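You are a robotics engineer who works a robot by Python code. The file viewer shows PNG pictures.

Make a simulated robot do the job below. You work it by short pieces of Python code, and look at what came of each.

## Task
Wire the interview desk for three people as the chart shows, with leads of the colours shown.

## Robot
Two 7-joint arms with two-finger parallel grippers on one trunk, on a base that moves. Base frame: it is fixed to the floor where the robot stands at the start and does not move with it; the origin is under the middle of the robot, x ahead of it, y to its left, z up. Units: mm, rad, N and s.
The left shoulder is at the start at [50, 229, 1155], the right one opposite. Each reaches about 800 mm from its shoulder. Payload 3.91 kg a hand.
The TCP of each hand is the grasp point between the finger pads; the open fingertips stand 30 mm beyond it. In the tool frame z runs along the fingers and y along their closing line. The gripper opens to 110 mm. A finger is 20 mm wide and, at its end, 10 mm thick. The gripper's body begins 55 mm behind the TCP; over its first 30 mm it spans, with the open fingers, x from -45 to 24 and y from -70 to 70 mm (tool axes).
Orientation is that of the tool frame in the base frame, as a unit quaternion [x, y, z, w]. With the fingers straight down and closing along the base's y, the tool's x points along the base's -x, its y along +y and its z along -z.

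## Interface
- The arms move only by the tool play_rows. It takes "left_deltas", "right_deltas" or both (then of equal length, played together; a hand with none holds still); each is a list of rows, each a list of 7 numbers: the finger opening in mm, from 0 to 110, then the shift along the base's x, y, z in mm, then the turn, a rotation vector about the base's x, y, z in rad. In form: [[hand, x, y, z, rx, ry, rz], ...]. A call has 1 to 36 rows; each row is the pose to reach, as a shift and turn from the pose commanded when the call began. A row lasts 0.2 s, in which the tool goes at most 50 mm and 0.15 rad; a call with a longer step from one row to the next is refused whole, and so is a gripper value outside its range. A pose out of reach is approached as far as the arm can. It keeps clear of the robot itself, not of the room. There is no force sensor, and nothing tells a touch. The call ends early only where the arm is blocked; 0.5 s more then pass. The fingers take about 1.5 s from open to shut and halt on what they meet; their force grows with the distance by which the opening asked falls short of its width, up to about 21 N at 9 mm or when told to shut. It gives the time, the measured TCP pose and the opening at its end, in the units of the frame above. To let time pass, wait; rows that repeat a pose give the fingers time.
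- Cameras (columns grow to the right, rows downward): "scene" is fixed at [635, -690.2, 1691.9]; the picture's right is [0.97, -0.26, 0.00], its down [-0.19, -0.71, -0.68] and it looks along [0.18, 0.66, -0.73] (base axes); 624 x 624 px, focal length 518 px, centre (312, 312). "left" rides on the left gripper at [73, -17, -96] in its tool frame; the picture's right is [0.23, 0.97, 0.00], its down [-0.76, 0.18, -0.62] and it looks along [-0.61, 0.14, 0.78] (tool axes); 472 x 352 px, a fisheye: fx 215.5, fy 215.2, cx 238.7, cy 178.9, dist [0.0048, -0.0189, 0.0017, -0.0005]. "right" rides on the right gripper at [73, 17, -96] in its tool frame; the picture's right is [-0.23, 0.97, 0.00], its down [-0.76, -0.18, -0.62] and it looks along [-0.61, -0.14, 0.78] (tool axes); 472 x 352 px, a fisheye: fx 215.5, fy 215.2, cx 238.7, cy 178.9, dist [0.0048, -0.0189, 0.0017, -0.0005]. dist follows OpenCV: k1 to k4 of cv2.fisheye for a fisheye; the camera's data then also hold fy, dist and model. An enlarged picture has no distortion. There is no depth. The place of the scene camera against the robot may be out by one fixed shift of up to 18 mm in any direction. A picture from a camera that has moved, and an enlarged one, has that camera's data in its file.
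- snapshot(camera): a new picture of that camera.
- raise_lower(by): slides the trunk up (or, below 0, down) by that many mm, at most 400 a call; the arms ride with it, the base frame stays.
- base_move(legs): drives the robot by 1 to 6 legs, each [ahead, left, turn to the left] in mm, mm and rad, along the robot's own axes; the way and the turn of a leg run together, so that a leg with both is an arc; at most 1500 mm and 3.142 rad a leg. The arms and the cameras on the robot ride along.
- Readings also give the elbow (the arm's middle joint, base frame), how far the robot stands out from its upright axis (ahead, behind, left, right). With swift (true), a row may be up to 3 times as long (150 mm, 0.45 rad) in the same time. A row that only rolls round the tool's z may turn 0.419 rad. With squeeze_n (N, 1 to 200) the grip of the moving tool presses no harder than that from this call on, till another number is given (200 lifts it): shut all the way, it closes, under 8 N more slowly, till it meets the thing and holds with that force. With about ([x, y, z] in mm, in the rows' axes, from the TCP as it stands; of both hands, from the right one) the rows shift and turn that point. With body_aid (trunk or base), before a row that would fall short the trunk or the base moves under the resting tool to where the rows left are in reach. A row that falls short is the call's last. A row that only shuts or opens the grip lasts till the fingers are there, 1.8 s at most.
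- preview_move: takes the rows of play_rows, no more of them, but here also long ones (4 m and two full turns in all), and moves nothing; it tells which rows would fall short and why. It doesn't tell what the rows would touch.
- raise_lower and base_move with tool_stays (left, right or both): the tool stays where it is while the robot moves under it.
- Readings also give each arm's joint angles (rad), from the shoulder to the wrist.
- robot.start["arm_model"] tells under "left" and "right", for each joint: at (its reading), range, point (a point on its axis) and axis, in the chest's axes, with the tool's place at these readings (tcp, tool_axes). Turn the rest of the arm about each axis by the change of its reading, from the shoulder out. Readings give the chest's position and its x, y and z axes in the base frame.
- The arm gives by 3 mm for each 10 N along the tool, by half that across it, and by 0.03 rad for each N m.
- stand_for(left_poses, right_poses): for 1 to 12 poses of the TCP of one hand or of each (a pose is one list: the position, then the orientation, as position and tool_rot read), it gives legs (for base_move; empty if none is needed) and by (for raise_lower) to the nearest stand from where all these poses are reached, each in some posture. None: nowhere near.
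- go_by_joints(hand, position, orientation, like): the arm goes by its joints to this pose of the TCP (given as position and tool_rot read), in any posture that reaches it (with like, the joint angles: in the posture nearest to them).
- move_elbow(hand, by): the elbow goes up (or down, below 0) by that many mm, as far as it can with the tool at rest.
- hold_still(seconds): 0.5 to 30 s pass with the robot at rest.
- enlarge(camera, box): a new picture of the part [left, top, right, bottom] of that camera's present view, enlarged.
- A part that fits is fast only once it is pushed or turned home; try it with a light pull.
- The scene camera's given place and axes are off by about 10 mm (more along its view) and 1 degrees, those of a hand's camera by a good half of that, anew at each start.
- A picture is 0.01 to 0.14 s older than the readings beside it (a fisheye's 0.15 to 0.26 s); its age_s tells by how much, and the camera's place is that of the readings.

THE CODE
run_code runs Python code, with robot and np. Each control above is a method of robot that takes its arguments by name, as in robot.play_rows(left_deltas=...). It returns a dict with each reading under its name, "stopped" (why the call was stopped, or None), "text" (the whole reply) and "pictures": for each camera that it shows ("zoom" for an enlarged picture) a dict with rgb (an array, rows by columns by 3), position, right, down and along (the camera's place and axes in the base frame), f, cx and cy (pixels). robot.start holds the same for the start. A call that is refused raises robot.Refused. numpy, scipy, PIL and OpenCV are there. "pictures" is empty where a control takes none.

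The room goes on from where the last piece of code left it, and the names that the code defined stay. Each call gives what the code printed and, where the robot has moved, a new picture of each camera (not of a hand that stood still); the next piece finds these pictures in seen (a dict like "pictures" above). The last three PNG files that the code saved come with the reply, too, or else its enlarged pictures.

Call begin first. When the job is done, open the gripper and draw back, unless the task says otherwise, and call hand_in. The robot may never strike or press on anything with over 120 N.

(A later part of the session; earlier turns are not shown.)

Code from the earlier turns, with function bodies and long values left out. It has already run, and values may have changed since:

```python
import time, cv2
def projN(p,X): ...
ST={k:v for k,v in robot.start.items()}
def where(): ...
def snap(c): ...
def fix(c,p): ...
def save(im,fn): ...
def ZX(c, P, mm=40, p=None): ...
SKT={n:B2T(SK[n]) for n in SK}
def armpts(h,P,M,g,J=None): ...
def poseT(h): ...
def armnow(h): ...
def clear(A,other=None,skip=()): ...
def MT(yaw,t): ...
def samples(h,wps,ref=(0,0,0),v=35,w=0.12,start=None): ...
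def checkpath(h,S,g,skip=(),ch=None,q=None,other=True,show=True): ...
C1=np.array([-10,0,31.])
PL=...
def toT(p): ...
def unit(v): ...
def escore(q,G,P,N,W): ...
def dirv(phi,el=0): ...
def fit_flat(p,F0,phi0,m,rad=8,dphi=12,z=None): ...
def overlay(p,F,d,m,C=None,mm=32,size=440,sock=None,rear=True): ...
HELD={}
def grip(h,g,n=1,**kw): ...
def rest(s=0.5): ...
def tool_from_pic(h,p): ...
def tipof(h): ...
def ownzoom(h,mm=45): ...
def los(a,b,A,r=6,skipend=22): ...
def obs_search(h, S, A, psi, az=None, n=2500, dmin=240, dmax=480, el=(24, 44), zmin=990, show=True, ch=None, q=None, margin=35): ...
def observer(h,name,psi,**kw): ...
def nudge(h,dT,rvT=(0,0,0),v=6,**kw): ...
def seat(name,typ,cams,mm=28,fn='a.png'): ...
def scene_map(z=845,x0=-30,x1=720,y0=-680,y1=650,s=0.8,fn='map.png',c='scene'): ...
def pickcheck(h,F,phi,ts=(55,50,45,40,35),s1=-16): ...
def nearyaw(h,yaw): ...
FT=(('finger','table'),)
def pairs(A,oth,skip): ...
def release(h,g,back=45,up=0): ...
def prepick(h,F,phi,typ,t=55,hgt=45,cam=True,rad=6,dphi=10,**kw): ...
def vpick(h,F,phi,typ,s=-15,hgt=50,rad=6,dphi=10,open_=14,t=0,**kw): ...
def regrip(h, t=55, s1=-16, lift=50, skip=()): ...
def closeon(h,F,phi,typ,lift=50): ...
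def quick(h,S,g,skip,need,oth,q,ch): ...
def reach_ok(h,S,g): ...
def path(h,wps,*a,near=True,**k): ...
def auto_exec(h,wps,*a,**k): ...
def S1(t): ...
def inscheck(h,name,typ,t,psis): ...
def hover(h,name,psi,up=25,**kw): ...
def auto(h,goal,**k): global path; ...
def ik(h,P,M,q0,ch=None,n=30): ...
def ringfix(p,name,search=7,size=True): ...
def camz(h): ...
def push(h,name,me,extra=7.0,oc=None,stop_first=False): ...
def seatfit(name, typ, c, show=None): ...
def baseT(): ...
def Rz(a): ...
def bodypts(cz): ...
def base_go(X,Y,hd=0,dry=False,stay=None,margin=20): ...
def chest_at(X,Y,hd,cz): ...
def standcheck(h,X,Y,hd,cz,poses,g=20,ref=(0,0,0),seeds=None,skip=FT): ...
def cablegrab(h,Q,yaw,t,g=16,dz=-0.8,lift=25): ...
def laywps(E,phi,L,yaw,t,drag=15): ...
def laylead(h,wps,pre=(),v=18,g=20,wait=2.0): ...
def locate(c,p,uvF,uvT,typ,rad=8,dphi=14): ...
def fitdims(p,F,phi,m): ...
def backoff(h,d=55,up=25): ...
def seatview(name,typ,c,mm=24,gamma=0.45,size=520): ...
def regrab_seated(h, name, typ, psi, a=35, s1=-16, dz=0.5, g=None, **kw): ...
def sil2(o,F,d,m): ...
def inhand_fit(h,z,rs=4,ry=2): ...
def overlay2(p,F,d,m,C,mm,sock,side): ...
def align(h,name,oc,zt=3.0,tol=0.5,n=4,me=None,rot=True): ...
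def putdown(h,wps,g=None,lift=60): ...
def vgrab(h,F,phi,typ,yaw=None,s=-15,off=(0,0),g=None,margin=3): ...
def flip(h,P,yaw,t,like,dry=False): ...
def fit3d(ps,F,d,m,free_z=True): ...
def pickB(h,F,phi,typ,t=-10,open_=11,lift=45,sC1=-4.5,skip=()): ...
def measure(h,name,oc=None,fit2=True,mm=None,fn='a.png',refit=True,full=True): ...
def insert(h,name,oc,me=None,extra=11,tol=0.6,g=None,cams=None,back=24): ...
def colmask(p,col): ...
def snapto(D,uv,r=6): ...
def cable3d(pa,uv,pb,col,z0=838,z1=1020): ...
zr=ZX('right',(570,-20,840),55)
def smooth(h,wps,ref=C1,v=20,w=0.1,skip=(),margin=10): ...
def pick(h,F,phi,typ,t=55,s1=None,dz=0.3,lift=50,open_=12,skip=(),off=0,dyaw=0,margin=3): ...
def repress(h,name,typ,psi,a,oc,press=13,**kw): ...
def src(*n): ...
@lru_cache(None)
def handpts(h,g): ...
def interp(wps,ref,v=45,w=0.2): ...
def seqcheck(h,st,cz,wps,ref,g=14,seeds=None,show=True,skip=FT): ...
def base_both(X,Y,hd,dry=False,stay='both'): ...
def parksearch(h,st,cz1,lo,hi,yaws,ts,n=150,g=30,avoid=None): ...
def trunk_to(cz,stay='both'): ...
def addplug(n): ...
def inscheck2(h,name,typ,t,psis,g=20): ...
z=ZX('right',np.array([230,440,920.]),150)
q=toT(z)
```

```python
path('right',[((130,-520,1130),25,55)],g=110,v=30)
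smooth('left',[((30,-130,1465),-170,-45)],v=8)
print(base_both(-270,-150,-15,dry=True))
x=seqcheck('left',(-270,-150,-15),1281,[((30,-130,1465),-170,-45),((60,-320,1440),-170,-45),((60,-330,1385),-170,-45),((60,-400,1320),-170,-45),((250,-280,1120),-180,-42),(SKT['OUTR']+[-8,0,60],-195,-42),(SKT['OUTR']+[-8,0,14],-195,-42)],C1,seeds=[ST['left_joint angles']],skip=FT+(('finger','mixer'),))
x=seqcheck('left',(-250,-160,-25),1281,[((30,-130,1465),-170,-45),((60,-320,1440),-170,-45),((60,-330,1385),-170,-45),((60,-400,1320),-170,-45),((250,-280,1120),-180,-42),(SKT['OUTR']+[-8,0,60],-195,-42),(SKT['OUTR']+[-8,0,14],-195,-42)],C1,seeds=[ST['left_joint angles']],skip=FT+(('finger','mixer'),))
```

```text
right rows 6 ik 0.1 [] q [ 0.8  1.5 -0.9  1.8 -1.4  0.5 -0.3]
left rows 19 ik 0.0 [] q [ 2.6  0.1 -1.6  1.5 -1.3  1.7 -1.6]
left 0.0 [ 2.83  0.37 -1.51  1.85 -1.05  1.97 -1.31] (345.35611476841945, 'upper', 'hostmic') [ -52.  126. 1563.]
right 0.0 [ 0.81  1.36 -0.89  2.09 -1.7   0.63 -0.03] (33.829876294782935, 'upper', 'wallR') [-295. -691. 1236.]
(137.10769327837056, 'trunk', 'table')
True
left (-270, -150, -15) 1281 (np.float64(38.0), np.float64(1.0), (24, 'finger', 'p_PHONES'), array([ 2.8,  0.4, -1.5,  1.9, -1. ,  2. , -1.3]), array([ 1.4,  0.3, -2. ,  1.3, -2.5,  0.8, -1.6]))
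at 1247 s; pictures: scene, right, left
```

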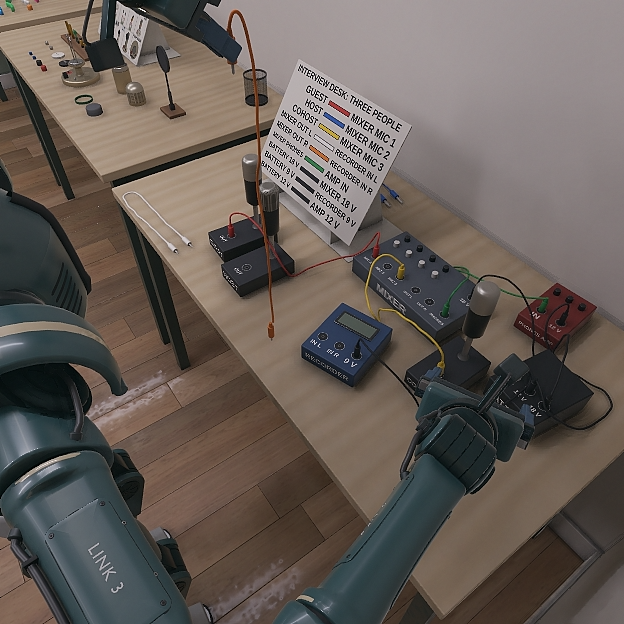

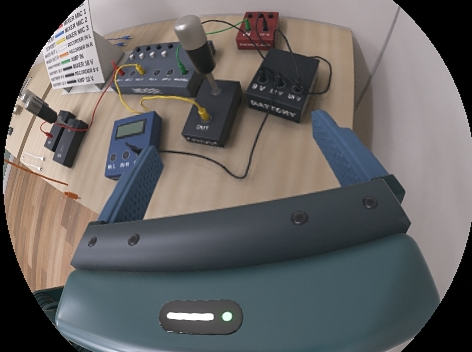

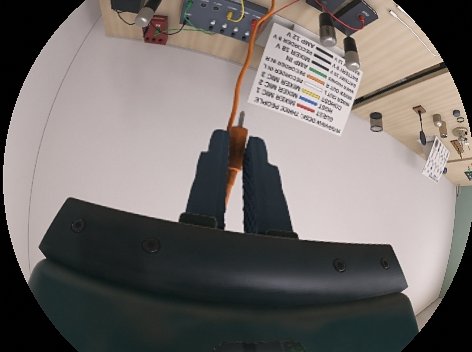

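```python
for st in[(-330,-150,-18),(-320,-170,-25),(-300,-200,-28)]:
    print(st,base_both(*st,dry=True))
    x=seqcheck('left',st,1281,[((30,-130,1465),-170,-45),((70,-310,1440),-170,-50),((70,-320,1385),-170,-50),((70,-390,1320),-170,-50)],C1,seeds=[ST['left_joint angles']])
    x=seqcheck('left',st,1281,[((70,-390,1320),-170,-50),((250,-280,1120),-180,-42),(SKT['OUTR']+[-8,0,60],-195,-42),(SKT['OUTR']+[-8,0,14],-195,-42)],C1,seeds=[ST['left_joint angles']],skip=FT+(('finger','mixer'),))
```

```text
left 0.0 [ 2.79  0.44 -1.62  1.83 -1.17  1.94 -1.41] (388.57736106776883, 'upper', 'hostmic') [ -80.  130. 1551.]
right 0.0 [ 0.96  1.05 -0.94  1.85 -1.75  0.77 -0.1 ] (48.563832165410986, 'upper', 'wallR') [-297. -676. 1195.]
(193.14719640776468, 'trunk', 'table')
(-330, -150, -18) True
left (-330, -150, -18) 1281 (np.float64(0.0), np.float64(0.97), (305, 'body', 'wallR'), array([ 2.8,  0.4, -1.6,  1.8, -1.2,  1.9, -1.4]), array([ 2.4, -0.3, -1.8,  1.3, -1.5,  1.7, -1.2]))
left (-330, -150, -18) 1281 (np.float64(0.1), np.float64(0.96), (24, 'finger', 'p_PHONES'), array([ 2.4, -0.3, -1.8,  1.3, -1.5,  1.7, -1.2]), array([ 1.3,  0.3, -2. ,  1. , -2.4,  0.7, -1.8]))
left 0.3 [ 2.91  0.56 -1.69  1.93 -1.08  2.01 -1.36] (365.1746982259166, 'upper', 'hostmic') [ -57.  124. 1546.]
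right 0.0 [ 1.04  0.86 -1.02  1.81 -1.82  0.82 -0.06] (42.78398096585295, 'upper', 'wallR') [-293. -682. 1181.]
(175.3496735696748, 'trunk', 'table')
(-320, -170, -25) True
left (-320, -170, -25) 1281 (np.float64(0.2), np.float64(1.0), (305, 'body', 'wallR'), array([ 2.9,  0.6, -1.7,  1.9, -1.1,  2. , -1.4]), array([ 2.5, -0.2, -1.8,  1.5, -1.4,  1.7, -1.1]))
left (-320, -170, -25) 1281 (np.float64(0.1), np.float64(0.88), (24, 'finger', 'p_PHONES'), array([ 2.5, -0.2, -1.8,  1.5, -1.4,  1.7, -1.1]), array([ 1.3,  0.6, -1.9,  1.3, -2.5,  0.8, -1.6]))
left 45.0 [ 2.97  0.65 -1.69  2.01 -0.98  2.01 -1.33] (350.13974816346735, 'upper', 'hostmic') [ -25.  109. 1535.]
right 0.0 [ 1.05  0.8  -1.06  1.89 -1.92  0.84  0.06] (18.320683519900513, 'upper', 'wallR') [-282. -707. 1176.]
(152.64863084336469, 'trunk', 'table')
(-300, -200, -28) False
left (-300, -200, -28) 1281 (np.float64(0.2), np.float64(0.92), (24, 'finger', 'p_PHONES'), array([ 2.5, -0.1, -1.8,  1.7, -1.3,  1.8, -1. ]), array([ 1.3,  0.8, -1.9,  1.5, -2.6,  0.8, -1.6]))
at 1247 s; pictures: none, as the robot has not moved
```

```python
base_both(-330,-150,-18)
smooth('left',[((65,-315,1455),-170,-50)],v=8); rest(8)
save(ZX('right',np.array([100,-320,880.]),130)['rgb'],'a.png')
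path('left',[((65,-320,1385),-170,-50),((65,-385,1315),-170,-50)],ref=C1,v=9); rest(1)
save(ZX('right',np.array([100,-350,860.]),130)['rgb'],'b.png')
```

```text
left 0.0 [ 2.79  0.44 -1.62  1.83 -1.17  1.94 -1.41] (388.57736106776883, 'upper', 'hostmic') [ -80.  130. 1551.]
right 0.0 [ 0.96  1.05 -0.94  1.85 -1.75  0.77 -0.1 ] (48.563832165410986, 'upper', 'wallR') [-297. -676. 1195.]
(193.14719640776468, 'trunk', 'table')
base [-330.3 -144.9  -17.8]
left rows 25 ik 0.1 [] q [ 2.6 -0.1 -1.7  1.2 -1.3  1.8 -1.5]
left rows 19 ik 0.0 [] q [ 2.4 -0.4 -1.8  1.3 -1.5  1.7 -1.2]
at 1275 s; pictures: scene, right, left, a.png, b.png
```

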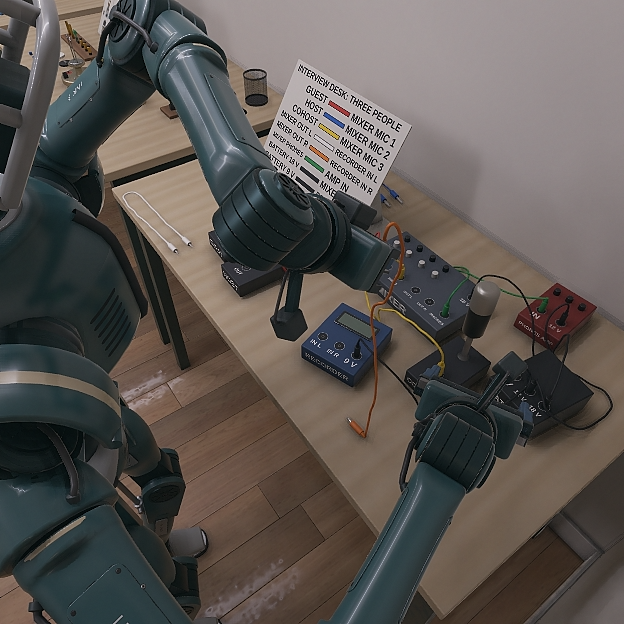

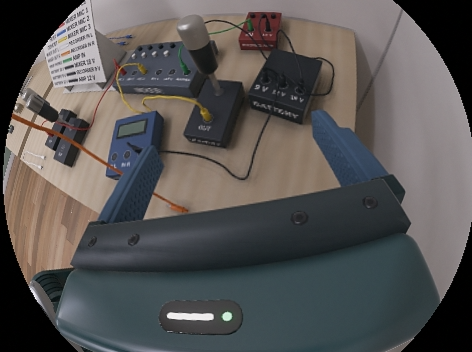

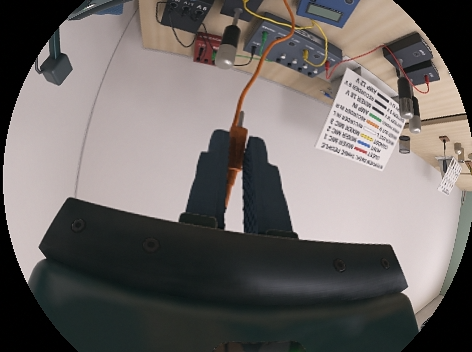

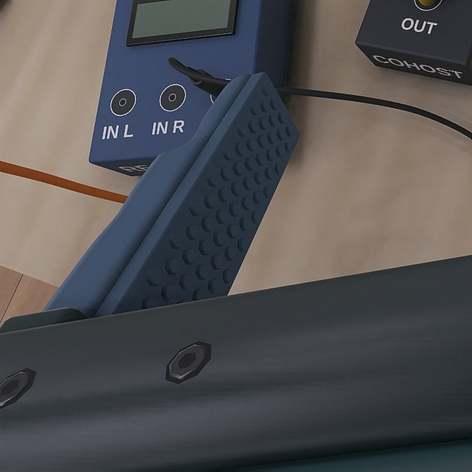

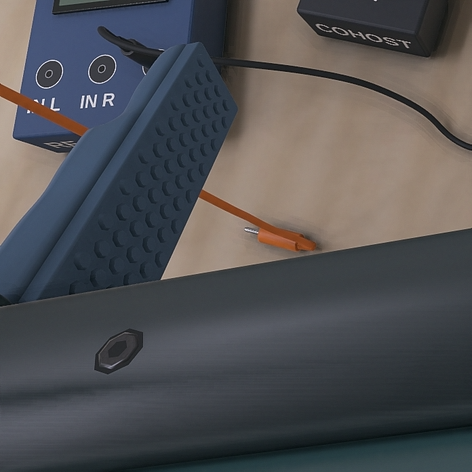

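```python
path('left',[((170,-340,1200),-175,-46),((290,-270,1070),-185,-42),((375,-222,975),-192,-42)],ref=C1,v=14,margin=15)
hover('left','OUTR',168,up=15,v=12,margin=15)
out=obs_search('right',SKT['OUTR'],armnow('left'),168,az=(215,300),n=5000,dmax=560,el=(22,48))
save(ZX('scene',np.array([250,-280,880.]),230)['rgb'],'b.png')
```

```text
left rows 38 ik 0.0 [] q [ 1.5  0.4 -1.9  1.2 -2.3  0.9 -1.8]
plan [([393, -219, 903], -192, -42)]
left rows 4 ik 0.2 [(29, 'finger', 'p_PHONES', 3), (34, 'finger', 'mixer', 3)] q [ 1.4  0.3 -2.   1.  -2.3  0.7 -1.8]
obs 6.3 [ 212. -395. 1026.] [396.  79. 225.  32. 402.]
obs 6.4 [ 186. -366. 1023.] [409.  63. 221.  37. 384.]
obs 6.5 [ 278. -392. 1069.] [385.  67. 233.  45. 387.]
at 1286 s; pictures: scene, left, b.png
```

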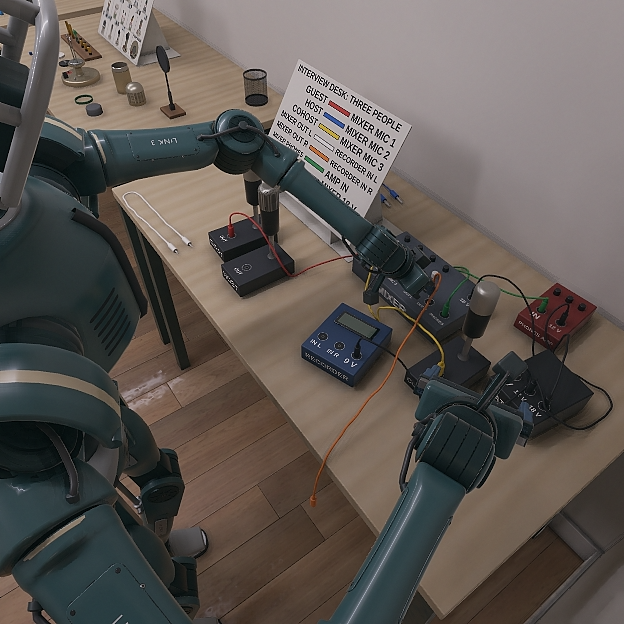

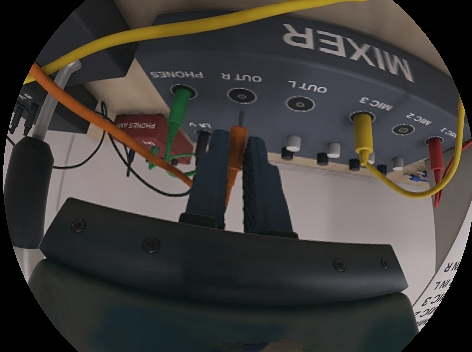

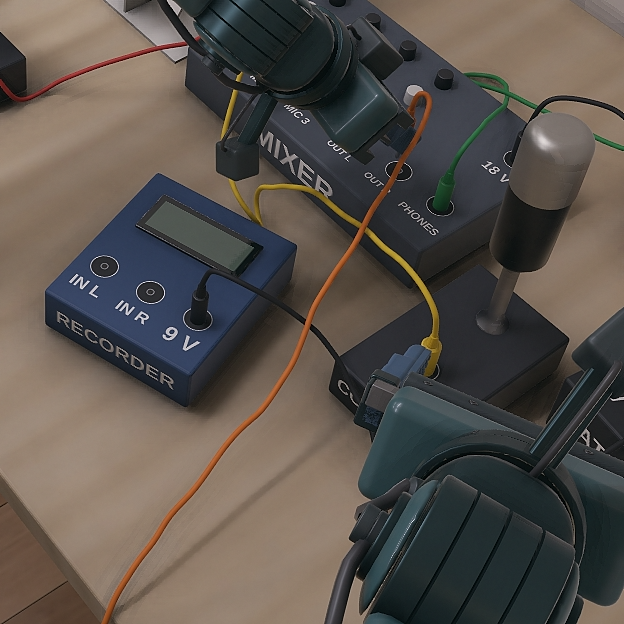

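```python
x=out[0]; auto('right',(x[1],x[2],x[3]),g=110,tries=40,margin=30,v=30,w=0.14); rest(1)
me=measure('left','OUTR','right')
```

```text
plan [([212, -395, 1026], 36, 79)]
right rows 7 ik 0.3 [] q [ 0.7  0.6 -0.8  1.4 -1.3  0.4 -1.1]
own ([0.76, 0.15, 0.36], 1.27) ring (90, 10.29) e [-2.4  2.4 14.5] | side [-1.9  2.5 -0.8] sc 1.01 ring 90 e [-4.   2.6 15.3] axis [-2.1  0.9]
at 1289 s; pictures: scene, right, a.png
```

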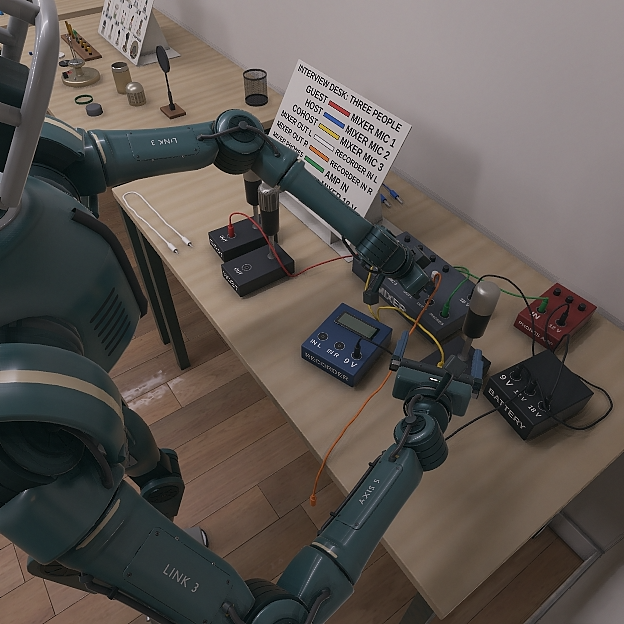

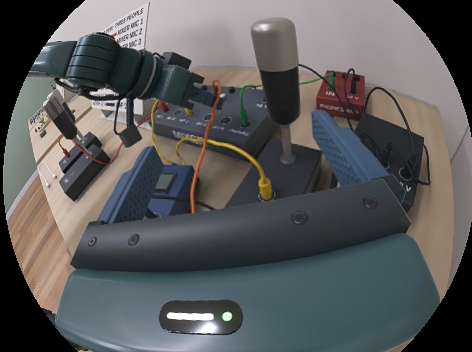

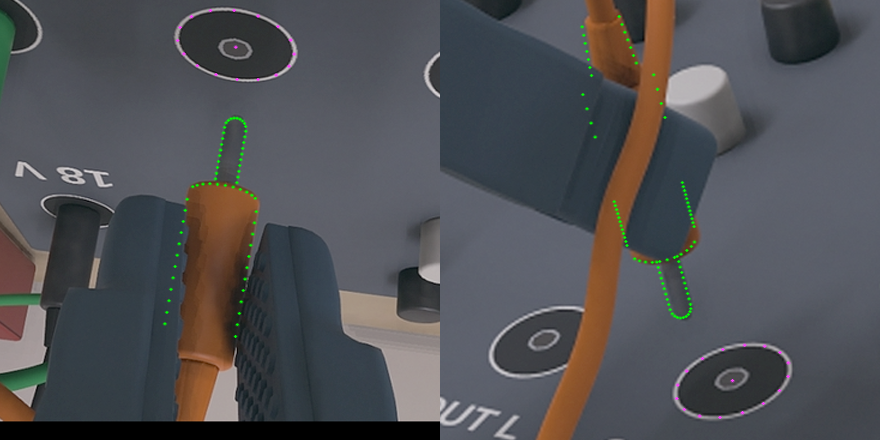

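```python
insert('left','OUTR','right',me=me,extra=11,tol=0.5)
```

```text
own None ring (85, 10.32) e [-0.7 -0.3  4.1] | side [ 0.4 -0.  -0.3] sc 0.81 ring 85 e [-0.3 -0.4  4. ] axis [-0.5  0.3]
own None ring (85, 10.52) e [ 0.4 -0.2 -0.5] axis [0.1 0.2]
need 17.653919175373016 [(np.float64(11.0), np.float64(5.2))]
Traceback (most recent call last):
  File "code207", line 1, in <module>
    insert('left','OUTR','right',me=me,extra=11,tol=0.5)
    ~~~~~~^^^^^^^^^^^^^^^^^^^^^^^^^^^^^^^^^^^^^^^^^^^^^^
  File "code87", line 5, in insert
    push(h,name,me,oc=oc,extra=extra)
    ~~~~^^^^^^^^^^^^^^^^^^^^^^^^^^^^^
  File "code50", line 18, in push
    if stop_first or cmd-tr>4.5: print('need',need,log); raise Exception('stopped after first step')
                                                         ^^^^^^^^^^^^^^^^^^^^^^^^^^^^^^^^^^^^^^^^^^^
Exception: stopped after first step
at 1292 s; pictures: scene, left, a.png, b.png
```

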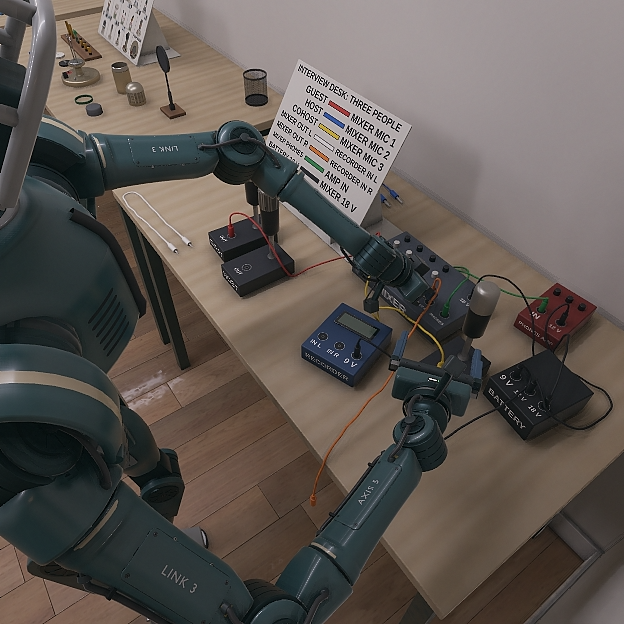

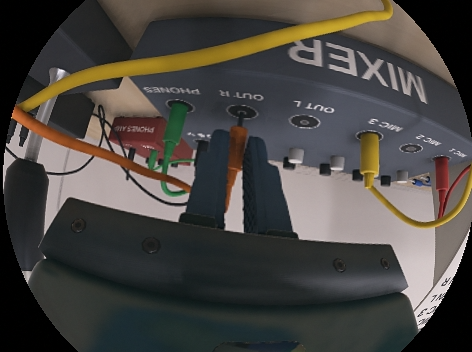

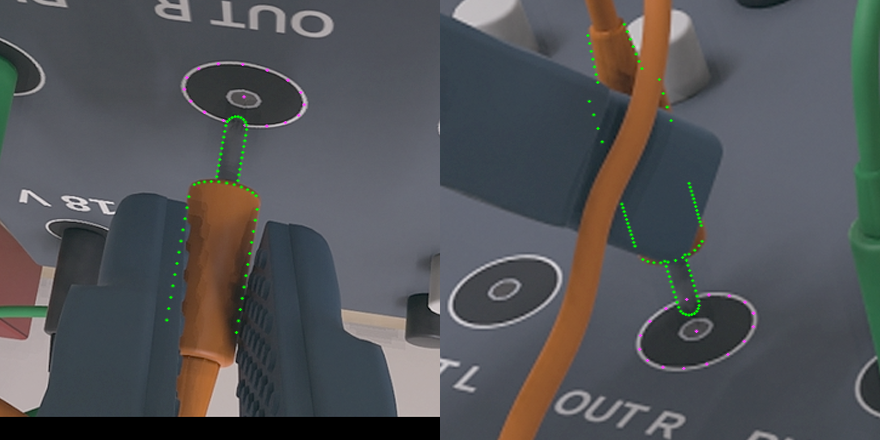

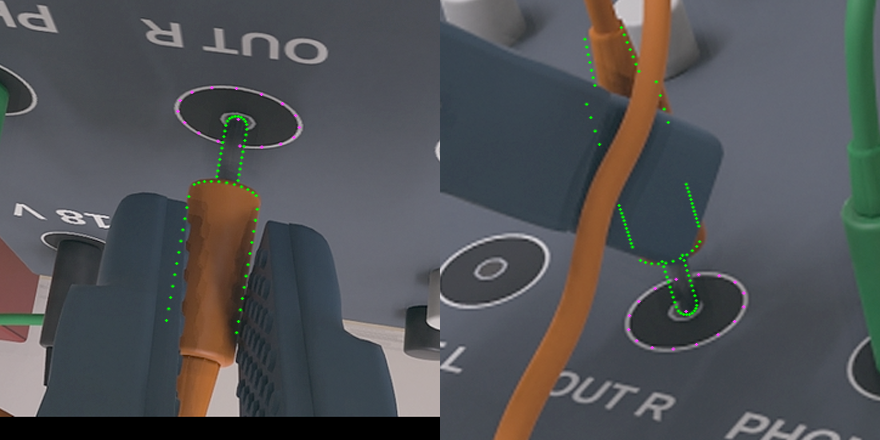

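```python
z0=camz('left')
nudge('left',(0,0,2.5),v=2); print(z0-camz('left'))
nudge('left',(-1.2,0.4,0),v=1); print(z0-camz('left'))
me=measure('left','OUTR','right',fit2=False,refit=False,mm=18)
```

```text
0.01917172752564511
2.2263850567428562
own None ring (85, 10.43) e [-0.4  0.  -3. ] axis [-0.3  0.2]
at 1295 s; pictures: scene, a.png
```

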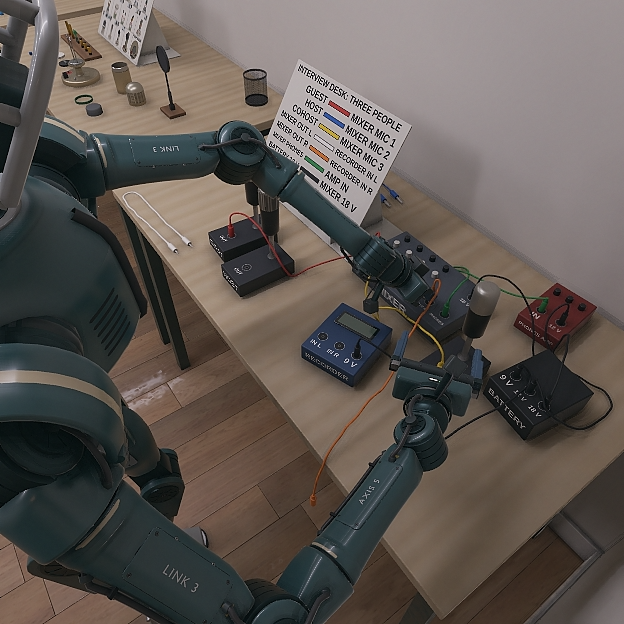

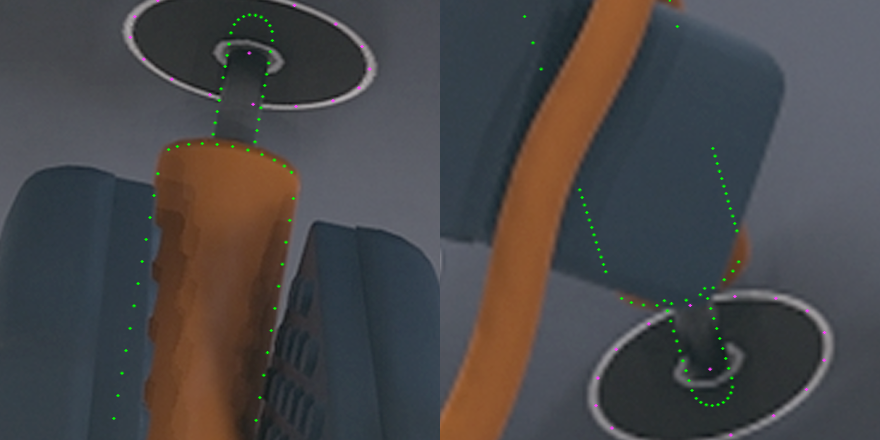

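```python
def finish(h,name,oc,need,extra=11,g=None,back=24,cams=None):
    typ=HELD[h]['typ']; z0=camz(h); cmd=0; log=[]
    nudge(h,(0,0,-(need+2)),v=3); cmd=need+2; tr=z0-camz(h); log.append((round(cmd,1),round(float(tr),1)))
    while cmd<need+extra-0.1:
        d=min(2,need+extra-cmd); nudge(h,(0,0,-d),v=2); cmd+=d; tr=z0-camz(h); log.append((round(cmd,1),round(float(tr),1)))
    print('need',need,log); nudge(h,(0,0,min(max(cmd-tr-1,0),extra+2)),v=3)
    release(h,g or 2*PL[typ]['R']+11,back); rest()
    save(np.hstack([seatview(name,typ,c,gamma=.75,size=400) for c in (cams or [h,oc])]),'b.png')
finish('left','OUTR','right',10.7)
```

```text
need 10.7 [(12.7, 5.2), (14.7, 9.9), (16.7, 10.5), (18.7, 10.8), (20.7, 10.5), (21.7, 10.7)]
left elev 24 ring (71, np.float64(10.47))
right elev 33 ring (73, np.float64(10.26))
at 1305 s; pictures: scene, left, b.png
```

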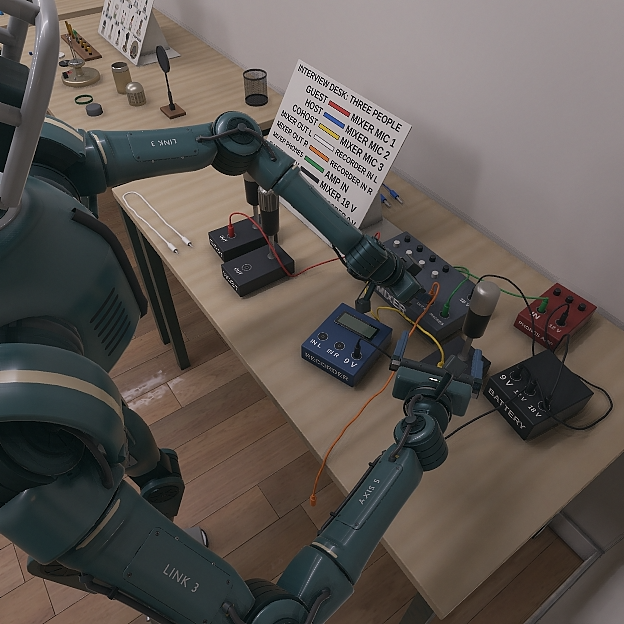

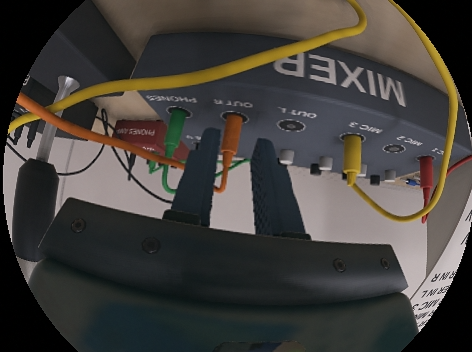

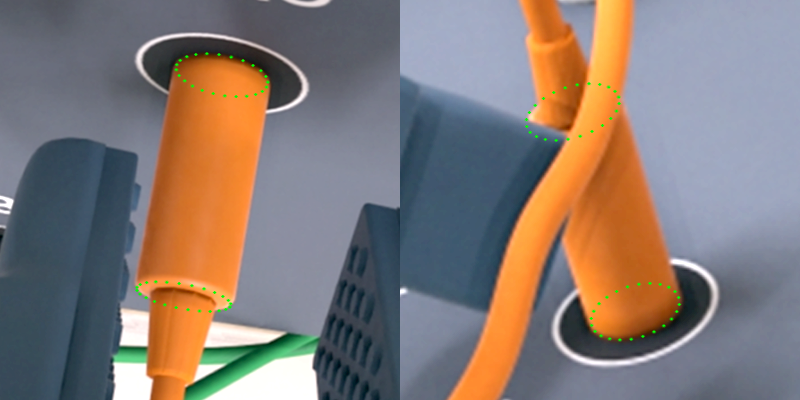

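```python
addplug('OUTR')
backoff('left',50,30)
path('left',[((230,-150,1090),-150,-15),((130,-60,1100),-100,30)],g=110,v=30)
path('right',[((90,-470,1080),30,55)],g=60,v=30)
base_both(-450,-90,0); where()
save(ZX('scene',np.array([-10,-330,780.]),110)['rgb'],'a.png')
```

```text
left rows 4 ik 0.1 [(18, 'finger', 'p_OUTR', 0), (33, 'finger', 'p_PHONES', 0), (38, 'finger', 'mixer', 0)] q [ 1.5  0.5 -2.   1.4 -2.4  0.9 -1.6]
left rows 18 ik 0.2 [] q [ 1.5  1.2 -1.5  2.  -1.3  1.1 -0.7]
right rows 6 ik 0.1 [] q [ 0.9  1.1 -1.1  2.  -1.8  0.6 -0. ]
left 0.0 [ 1.52  0.29 -1.53  0.97 -1.15  1.32 -1.12] (157.92534300780736, 'fore', 'hostmic') [ -97.  208. 1266.]
right 0.0 [ 0.77  1.35 -0.92  1.71 -1.4   0.54 -0.42] (53.078449874337025, 'upper', 'wallR') [-333. -618. 1228.]
(193.7767852095651, 'trunk', 'table')
base [-449.9  -89.6   -0.1]
left T [ 131.1  -63.1 1101.3] z [-0.09 -0.49 -0.87] x [-0.15 -0.85  0.5 ] g 109.9 elb [ -93.  210. 1285.] q [ 1.6   0.29 -1.68  0.99 -1.02  1.26 -1.14]
right T [  90.5 -468.1 1080.6] z [ 0.71  0.41 -0.57] x [0.5  0.28 0.82] g 60.2 elb [-331. -620. 1229.] q [ 0.78  1.35 -0.93  1.71 -1.39  0.53 -0.43]
base T [-450.  -90.] hd -0.1 chest z 1277.6 t 1315.8
at 1316 s; pictures: scene, right, left, a.png
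```

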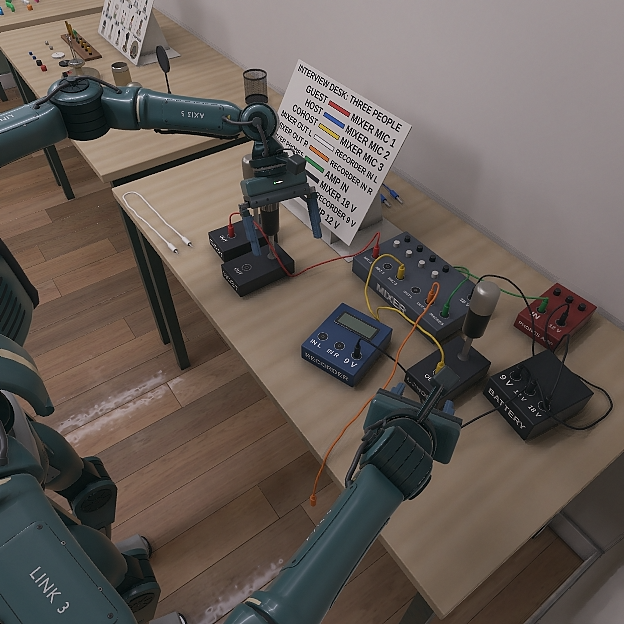

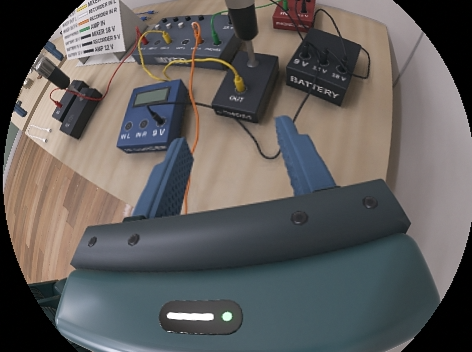

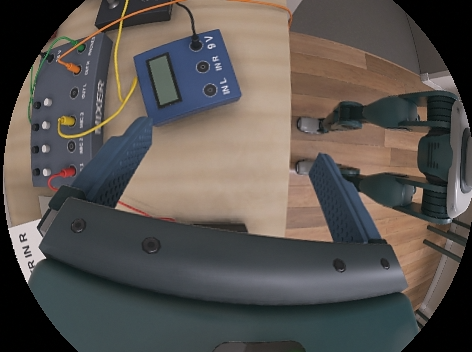

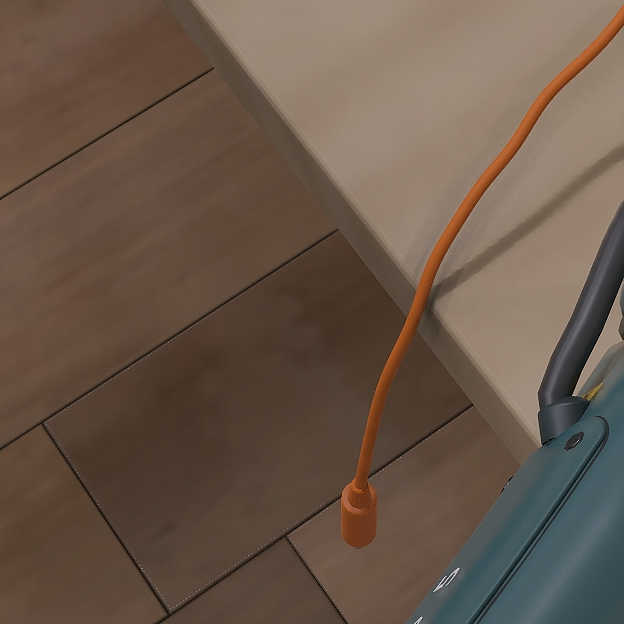

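```python
path('left',[((0,-90,1040),-95,50),((-35,-150,930),-90,66)],v=30)
trunk_to(1200)
rest(1)
G0=np.array([-40,-380,750.])
zl=ZX('left',G0,90); zs=ZX('scene',G0,90)
save(np.hstack([zl['rgb'],cv2.resize(zs['rgb'],(472,472))]),'a.png'); print(zs['rgb'].shape)
def tri(pa,ua,pb,ub):
    A=np.zeros((3,3));b=np.zeros(3);L=[]
    for p,u in((pa,ua),(pb,ub)):
        q=toT(p); d=unit(q['along']+q['right']*(u[0]-q['cx'])/q['f']+q['down']*(u[1]-q['cy'])/q['f']); Pm=np.eye(3)-np.outer(d,d); A+=Pm; b+=Pm@q['position']; L.append((Pm,q['position']))
    X=np.linalg.solve(A,b); return X,[round(float(np.linalg.norm(Pm@(X-o))),1) for Pm,o in L]
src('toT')
```

```text
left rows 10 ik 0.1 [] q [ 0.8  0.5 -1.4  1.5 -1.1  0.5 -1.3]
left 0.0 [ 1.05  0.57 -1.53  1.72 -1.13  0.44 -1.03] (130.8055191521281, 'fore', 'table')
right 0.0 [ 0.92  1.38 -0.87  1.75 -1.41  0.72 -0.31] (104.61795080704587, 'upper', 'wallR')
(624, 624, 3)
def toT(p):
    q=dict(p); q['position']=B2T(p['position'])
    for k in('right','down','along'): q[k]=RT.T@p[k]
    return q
at 1321 s; pictures: scene, left, a.png
```

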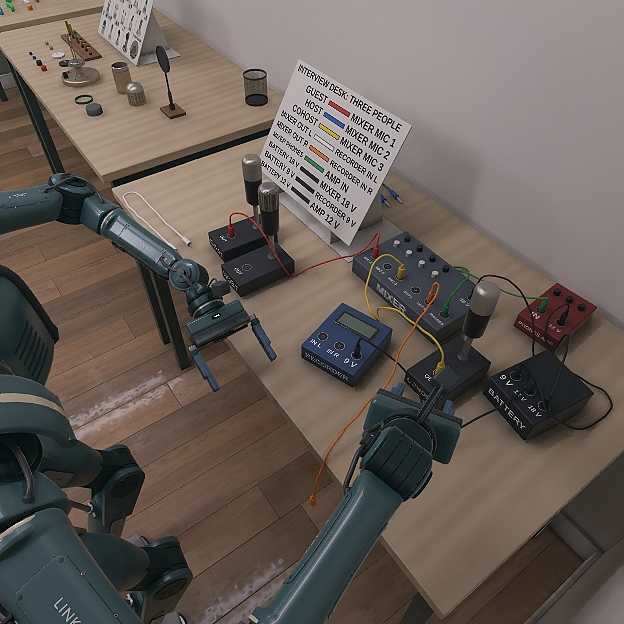

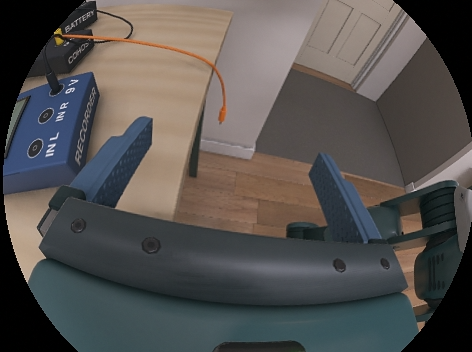

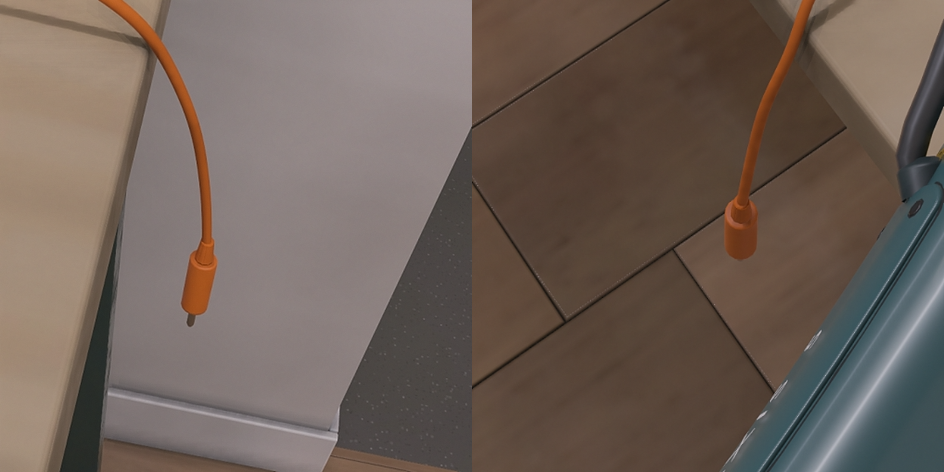

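```python
k=624/472
X,res=tri(zl,(195,308),zs,((741-472)*k,250*k)); print(X,res)
Fh_=X.copy(); a=42; psi=180
Fgrip=np.array([6.5,0,41.]); dgrip=np.array([np.sin(np.radians(a)),0,np.cos(np.radians(a))])
M=MT(psi,-a); print([(round(d),k_,n) for d,k_,n in clear(armpts('right',Fh_-M@Fgrip,M,30),armnow('left'))[:4]])
wps=[((20,-450,1000),90,20),((-70,-420,930),150,-20),(Fh_-M[:,2]*60,psi,-a)]
ws,_,_=checkpath('right',samples('right',wps+[(Fh_,psi,-a)],Fgrip),30)
path('right',wps,ref=Fgrip,g=34,v=25,margin=20); rest(1)
zr=ZX('right',Fh_+[0,0,12],45); zl=ZX('left',Fh_+[0,0,12],45); save(np.hstack([zr['rgb'],zl['rgb']]),'a.png'); where()
```

```text
[ -25.48 -380.58  716.64] [0.4, 0.4]
[(29, 'finger', 'table'), (49, 'body', 'table'), (86, 'wrist', 'table'), (150, 'body', 'otherarm')]
right rows 30 ik 78.3 [(29, 'finger', 'table', 29)] q [-0.3  0.3 -0.   1.9 -2.9  0.8 -3. ]
right rows 31 ik 62.8 [] q [-0.5  0.3  0.1  2.1 -2.9  0.9 -3. ]
Traceback (most recent call last):
  File "code212", line 8, in <module>
    path('right',wps,ref=Fgrip,g=34,v=25,margin=20); rest(1)
    ~~~~^^^^^^^^^^^^^^^^^^^^^^^^^^^^^^^^^^^^^^^^^^^
  File "code40", line 9, in path
    return _path(h,out,*a,**k)
  File "code22", line 110, in path
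    if not t.startswith('every row is in reach'): raise Exception('preview: '+t)
                                                  ^^^^^^^^^^^^^^^^^^^^^^^^^^^^^^
Exception: preview: right hand would fall short: row 1, 2, 3 (row 1: joint 5 at its end (1 is at the shoulder); short by 20.0 mm and 0.087 rad; another posture of the arm reaches the last pose; with body_aid the robot looks for a place from which the rows are in reach)
at 1328 s; pictures: scene, right
```

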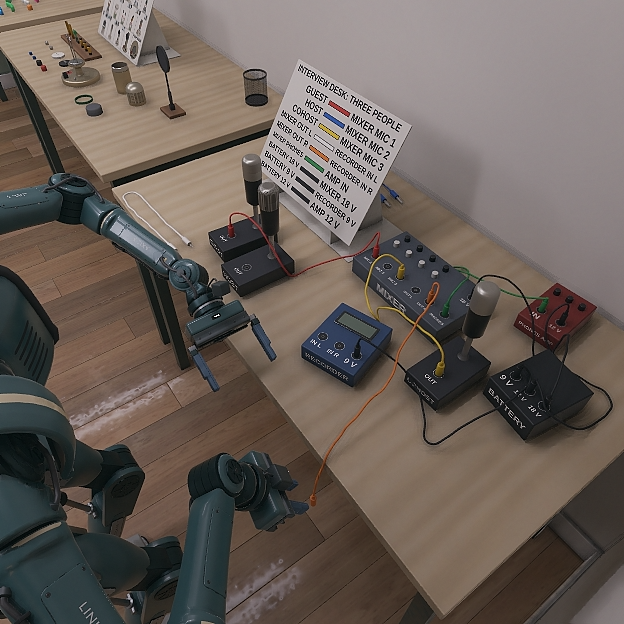

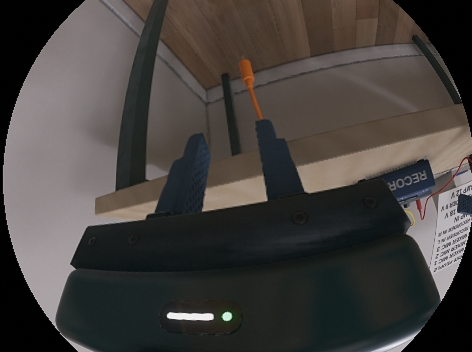

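```python
where()
for cz in(1200,1100,1020):
  for st in[(-450,-90,0),(-520,-90,0),(-500,-20,0)]:
    for psi in(180,165):
        M=MT(psi,-a); print(psi,end=' '); x=seqcheck('right',st,cz,[(Fh_-M[:,2]*70,psi,-a),(Fh_,psi,-a),(Fh_+[-30,0,260],psi,-a)],Fgrip,seeds=[ST['right_joint angles']],g=30)
        if not x: print()
```

```text
left T [ -36.6 -149.9  929. ] z [ 0.   -0.91 -0.41] x [ 0.   -0.41  0.91] g 109.9 elb [-156.  289. 1078.] q [ 1.1   0.57 -1.61  1.73 -1.03  0.4  -1.09]
right T [ -83.5 -390.   854.3] z [ 0.55 -0.09 -0.83] x [-0.81  0.14 -0.56] g 34.3 elb [-357. -606. 1092.] q [ 0.24  1.23 -0.91  2.3  -2.86  1.16 -1.78]
base T [-450.  -90.] hd -0.1 chest z 1200.3 t 1328.2
180 
165 
180 
165 
180 right (-500, -20, 0) 1200 (np.float64(0.2), np.float64(1.0), (49, 'body', 'table'), array([-0.3,  1. , -0.3,  2. , -2.9,  0.7, -2.3]), array([ 0. ,  1.7, -0.3,  2.3, -2.3,  0.8, -2.1]))
165 
180 
165 
180 right (-520, -90, 0) 1100 (np.float64(0.1), np.float64(0.98), (49, 'body', 'table'), array([ 0.4,  1.2, -0.9,  2.3, -2.8,  1. , -2. ]), array([ 1.1,  1.3, -0.8,  2.3, -2.1,  1.4, -2.2]))
165 right (-520, -90, 0) 1100 (np.float64(4.2), np.float64(1.0), (39, 'body', 'table'), array([ 0.8,  1.1, -1.3,  2.3, -2.9,  1.3, -1.6]), array([ 1.5,  1.2, -1.3,  2.3, -2.2,  1.6, -1.8]))
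180 right (-500, -20, 0) 1100 (np.float64(0.2), np.float64(0.96), (49, 'body', 'table'), array([ 0.2,  1.5, -0.8,  2.2, -2.8,  0.7, -1.9]), array([ 0.7,  1.6, -0.5,  2.3, -1.9,  1.1, -2.3]))
165 right (-500, -20, 0) 1100 (np.float64(5.0), np.float64(1.0), (39, 'body', 'table'), array([ 0.3,  1.3, -0.8,  2.3, -2.8,  1.1, -1.7]), array([ 0.9,  1.4, -0.6,  2.4, -2.1,  1.5, -2. ]))
180 
165 
180 right (-520, -90, 0) 1020 (np.float64(0.1), np.float64(0.91), (49, 'body', 'table'), array([ 0.6,  1.3, -0.8,  2.4, -2.5,  1.2, -2. ]), array([ 1.4,  1.2, -0.8,  2.2, -1.9,  1.6, -2.2]))
165 right (-520, -90, 0) 1020 (np.float64(0.2), np.float64(0.95), (39, 'body', 'table'), array([ 0.8,  1.1, -1. ,  2.4, -2.6,  1.5, -1.8]), array([ 1.6,  1.1, -1.1,  2.2, -2. ,  1.8, -1.9]))
180 right (-500, -20, 0) 1020 (np.float64(0.3), np.float64(0.88), (49, 'body', 'table'), array([ 0.4,  1.7, -0.7,  2.3, -2.4,  0.8, -2. ]), array([ 0.9,  1.4, -0.3,  2.2, -1.8,  1.5, -2.5]))
165 right (-500, -20, 0) 1020 (np.float64(0.1), np.float64(0.93), (39, 'body', 'table'), array([ 0.5,  1.4, -0.7,  2.4, -2.6,  1.2, -1.8]), array([ 1.2,  1.3, -0.7,  2.3, -1.9,  1.7, -2.1]))
at 1328 s; pictures: none, as the robot has not moved
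```

```python
trunk_to(1090)
base_both(-570,-50,0)
psi=178; M=MT(psi,-a)
path('right',[(Fh_-M[:,2]*60,psi,-a)],ref=Fgrip,g=34,v=20,margin=20); rest(1)
zr=ZX('right',Fh_+[0,0,12],45); zl=ZX('left',Fh_+[0,0,12],45); 
F3,ph3,el3,s3=fit3d([zr,zl],Fh_,np.array([0.001,0,-1.]),PL['mini']); print(F3,ph3,el3,s3); d3=dirv(ph3,el3)
save(np.hstack([overlay(z_,F3,d3,PL['mini'],mm=40) for z_ in(zr,zl)]),'a.png'); where()
```

```text
left 0.0 [ 1.35  0.62 -1.58  1.89 -1.13  0.45 -0.73] (131.45942233164763, 'fore', 'table')
right 0.0 [ 0.49  1.39 -0.81  2.49 -2.49  1.33 -1.84] (103.98697518843517, 'upper', 'wallR')
left 0.0 [ 1.29  0.31 -1.4   1.27 -0.92  0.74 -1.06] (132.3357624745392, 'fore', 'table') [-229.  254. 1014.]
right 0.1 [ 0.73  1.19 -0.88  2.05 -2.37  1.26 -2.14] (105.00540705705089, 'upper', 'wallR') [-424. -561. 1005.]
(322.2425189644678, 'trunk', 'table')
base [-569.   -51.6   -0.1]
right rows 4 ik 0.1 [] q [ 0.5  1.2 -0.9  2.  -2.6  1.  -2.1]
[ -24.34 -380.32  718.71] -241.81228456969436 -90.56526503210371 1.3276884640044981
left T [ -35.5 -149.7  929.2] z [ 0.   -0.91 -0.41] x [ 0.   -0.41  0.91] g 109.9 elb [-225.  258. 1016.] q [ 1.31  0.31 -1.43  1.27 -0.89  0.72 -1.08]
right T [ -85.9 -378.9  797.1] z [ 0.67 -0.02 -0.75] x [-0.74  0.03 -0.67] g 34.3 elb [-451. -559.  976.] q [ 0.43  1.17 -0.77  2.04 -2.61  0.98 -2.19]
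base T [-569.  -52.] hd -0.1 chest z 1093.5 t 1336.6
at 1337 s; pictures: scene, right, a.png
```

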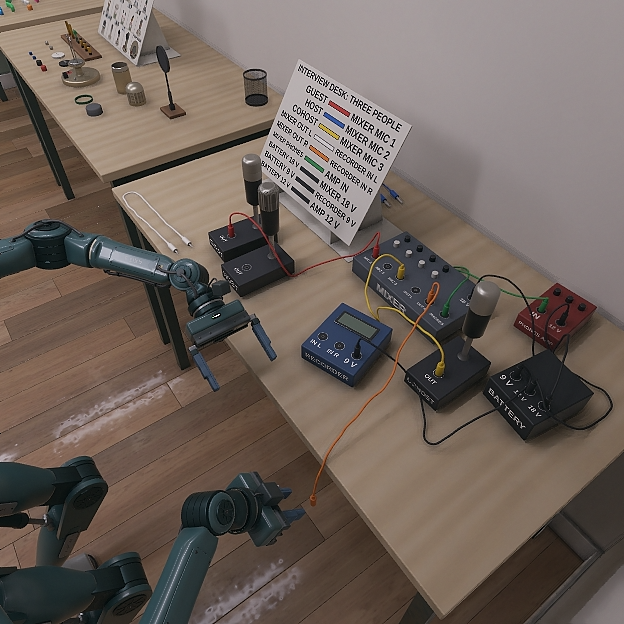

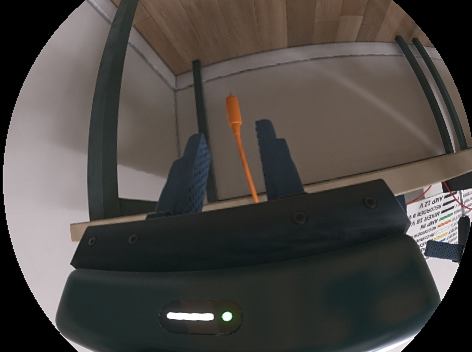

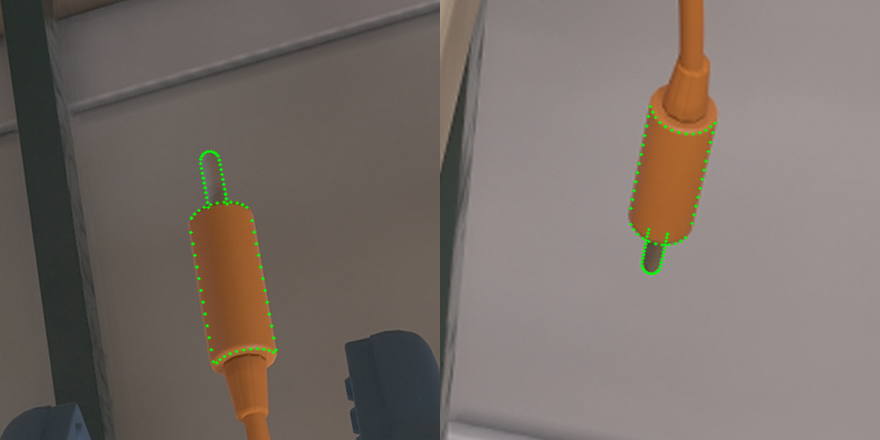

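```python
Fgrip=np.array([6.5,0.3,42.])
path('right',[(F3,psi,-a)],ref=Fgrip,g=28,v=8,margin=10); rest(1)
zr=ZX('right',F3+[0,0,12],45); zl=ZX('left',F3+[0,0,12],45)
P,M=tool_from_pic('right',zr); F4,ph4,el4,s4=fit3d([zr,zl],F3,d3,PL['mini']); Ft=M.T@(F4-P); print(F4,el4,s4,Ft)
save(np.hstack([overlay(z_,F4,dirv(ph4,el4),PL['mini'],mm=40) for z_ in(zr,zl)]),'a.png')
```

```text
right rows 8 ik 0.0 [(26, 'finger', 'table', 6)] q [ 0.6  1.1 -1.   1.8 -2.7  0.9 -2.2]
[ -24.22 -379.18  719.73] -89.2255755108059 0.9327459267873166 [ 4.19 -0.48 41.82]
at 1340 s; pictures: scene, right, a.png
```

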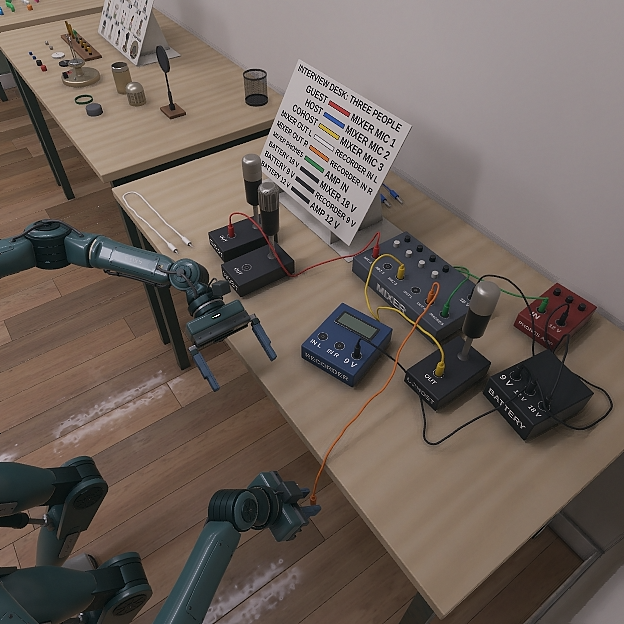

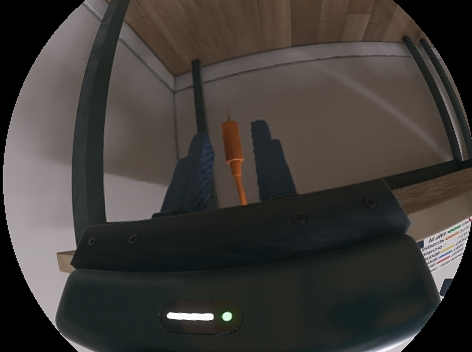

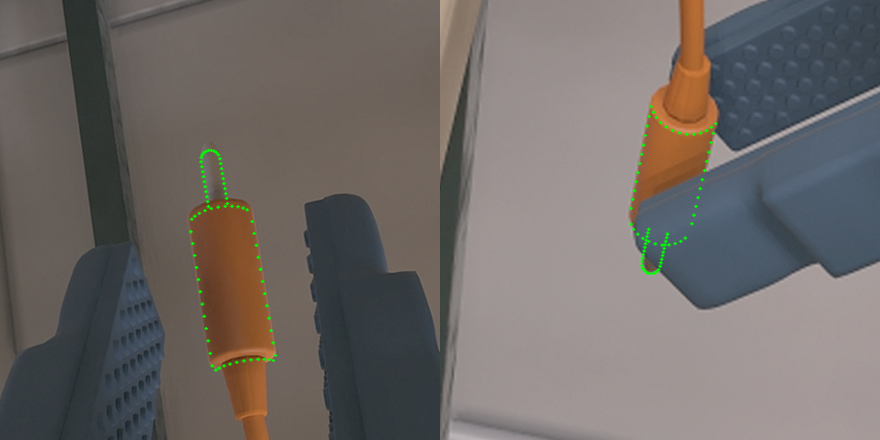

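```python
grip('right',0,2); rest(); print(ST['right_grip_width'])
P,M=poseT('right'); HELD['right']=dict(typ='mini',F=np.array([4.8,0.3,42.3]),d=M.T@np.array([0,0,-1.]))
z=ownzoom('right'); print(inhand_fit('right',z),HELD['right']); P,M=tool_from_pic('right',z); H=HELD['right']
zl=ZX('left',F3+[0,0,12],45)
save(np.hstack([overlay(z_,P+M@H['F'],M@H['d'],PL['mini'],mm=40) for z_ in(z,zl)]),'a.png')
path('left',[((-20,-60,1060),-90,50)],v=30)
path('right',[((-60,-390,790),178,-a),((-50,-400,930),178,-a),((30,-400,1020),178,-a)],ref=Fgrip,v=14,margin=10); rest(1); where()
```

```text
10.4
([1.02, 0.01, 0.19], 0.98) {'typ': 'mini', 'F': array([ 5.49,  0.31, 43.06]), 'd': array([0.67, 0.  , 0.74])}
left rows 6 ik 0.0 [] q [ 1.7  0.4 -1.4  1.3 -0.9  1.1 -0.8]
right rows 26 ik 0.1 [(25, 'finger', 'table', 0)] q [ 1.5  1.1 -1.2  1.7 -2.   1.3 -2.5]
left T [ -22.4  -59.4 1058.6] z [ 0.   -0.77 -0.64] x [ 0.   -0.64  0.77] g 109.9 elb [-234.  296. 1128.] q [ 1.69  0.45 -1.47  1.29 -0.91  1.1  -0.82]
right T [   4.8 -401.4 1055.3] z [ 0.67 -0.03 -0.74] x [-0.74  0.03 -0.67] g 10.4 elb [-341. -526. 1032.] q [ 1.16  0.96 -0.67  1.73 -2.16  1.54 -2.61]
base T [-569.  -52.] hd -0.1 chest z 1093.5 t 1349.5
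at 1349 s; pictures: scene, right, left, a.png
```

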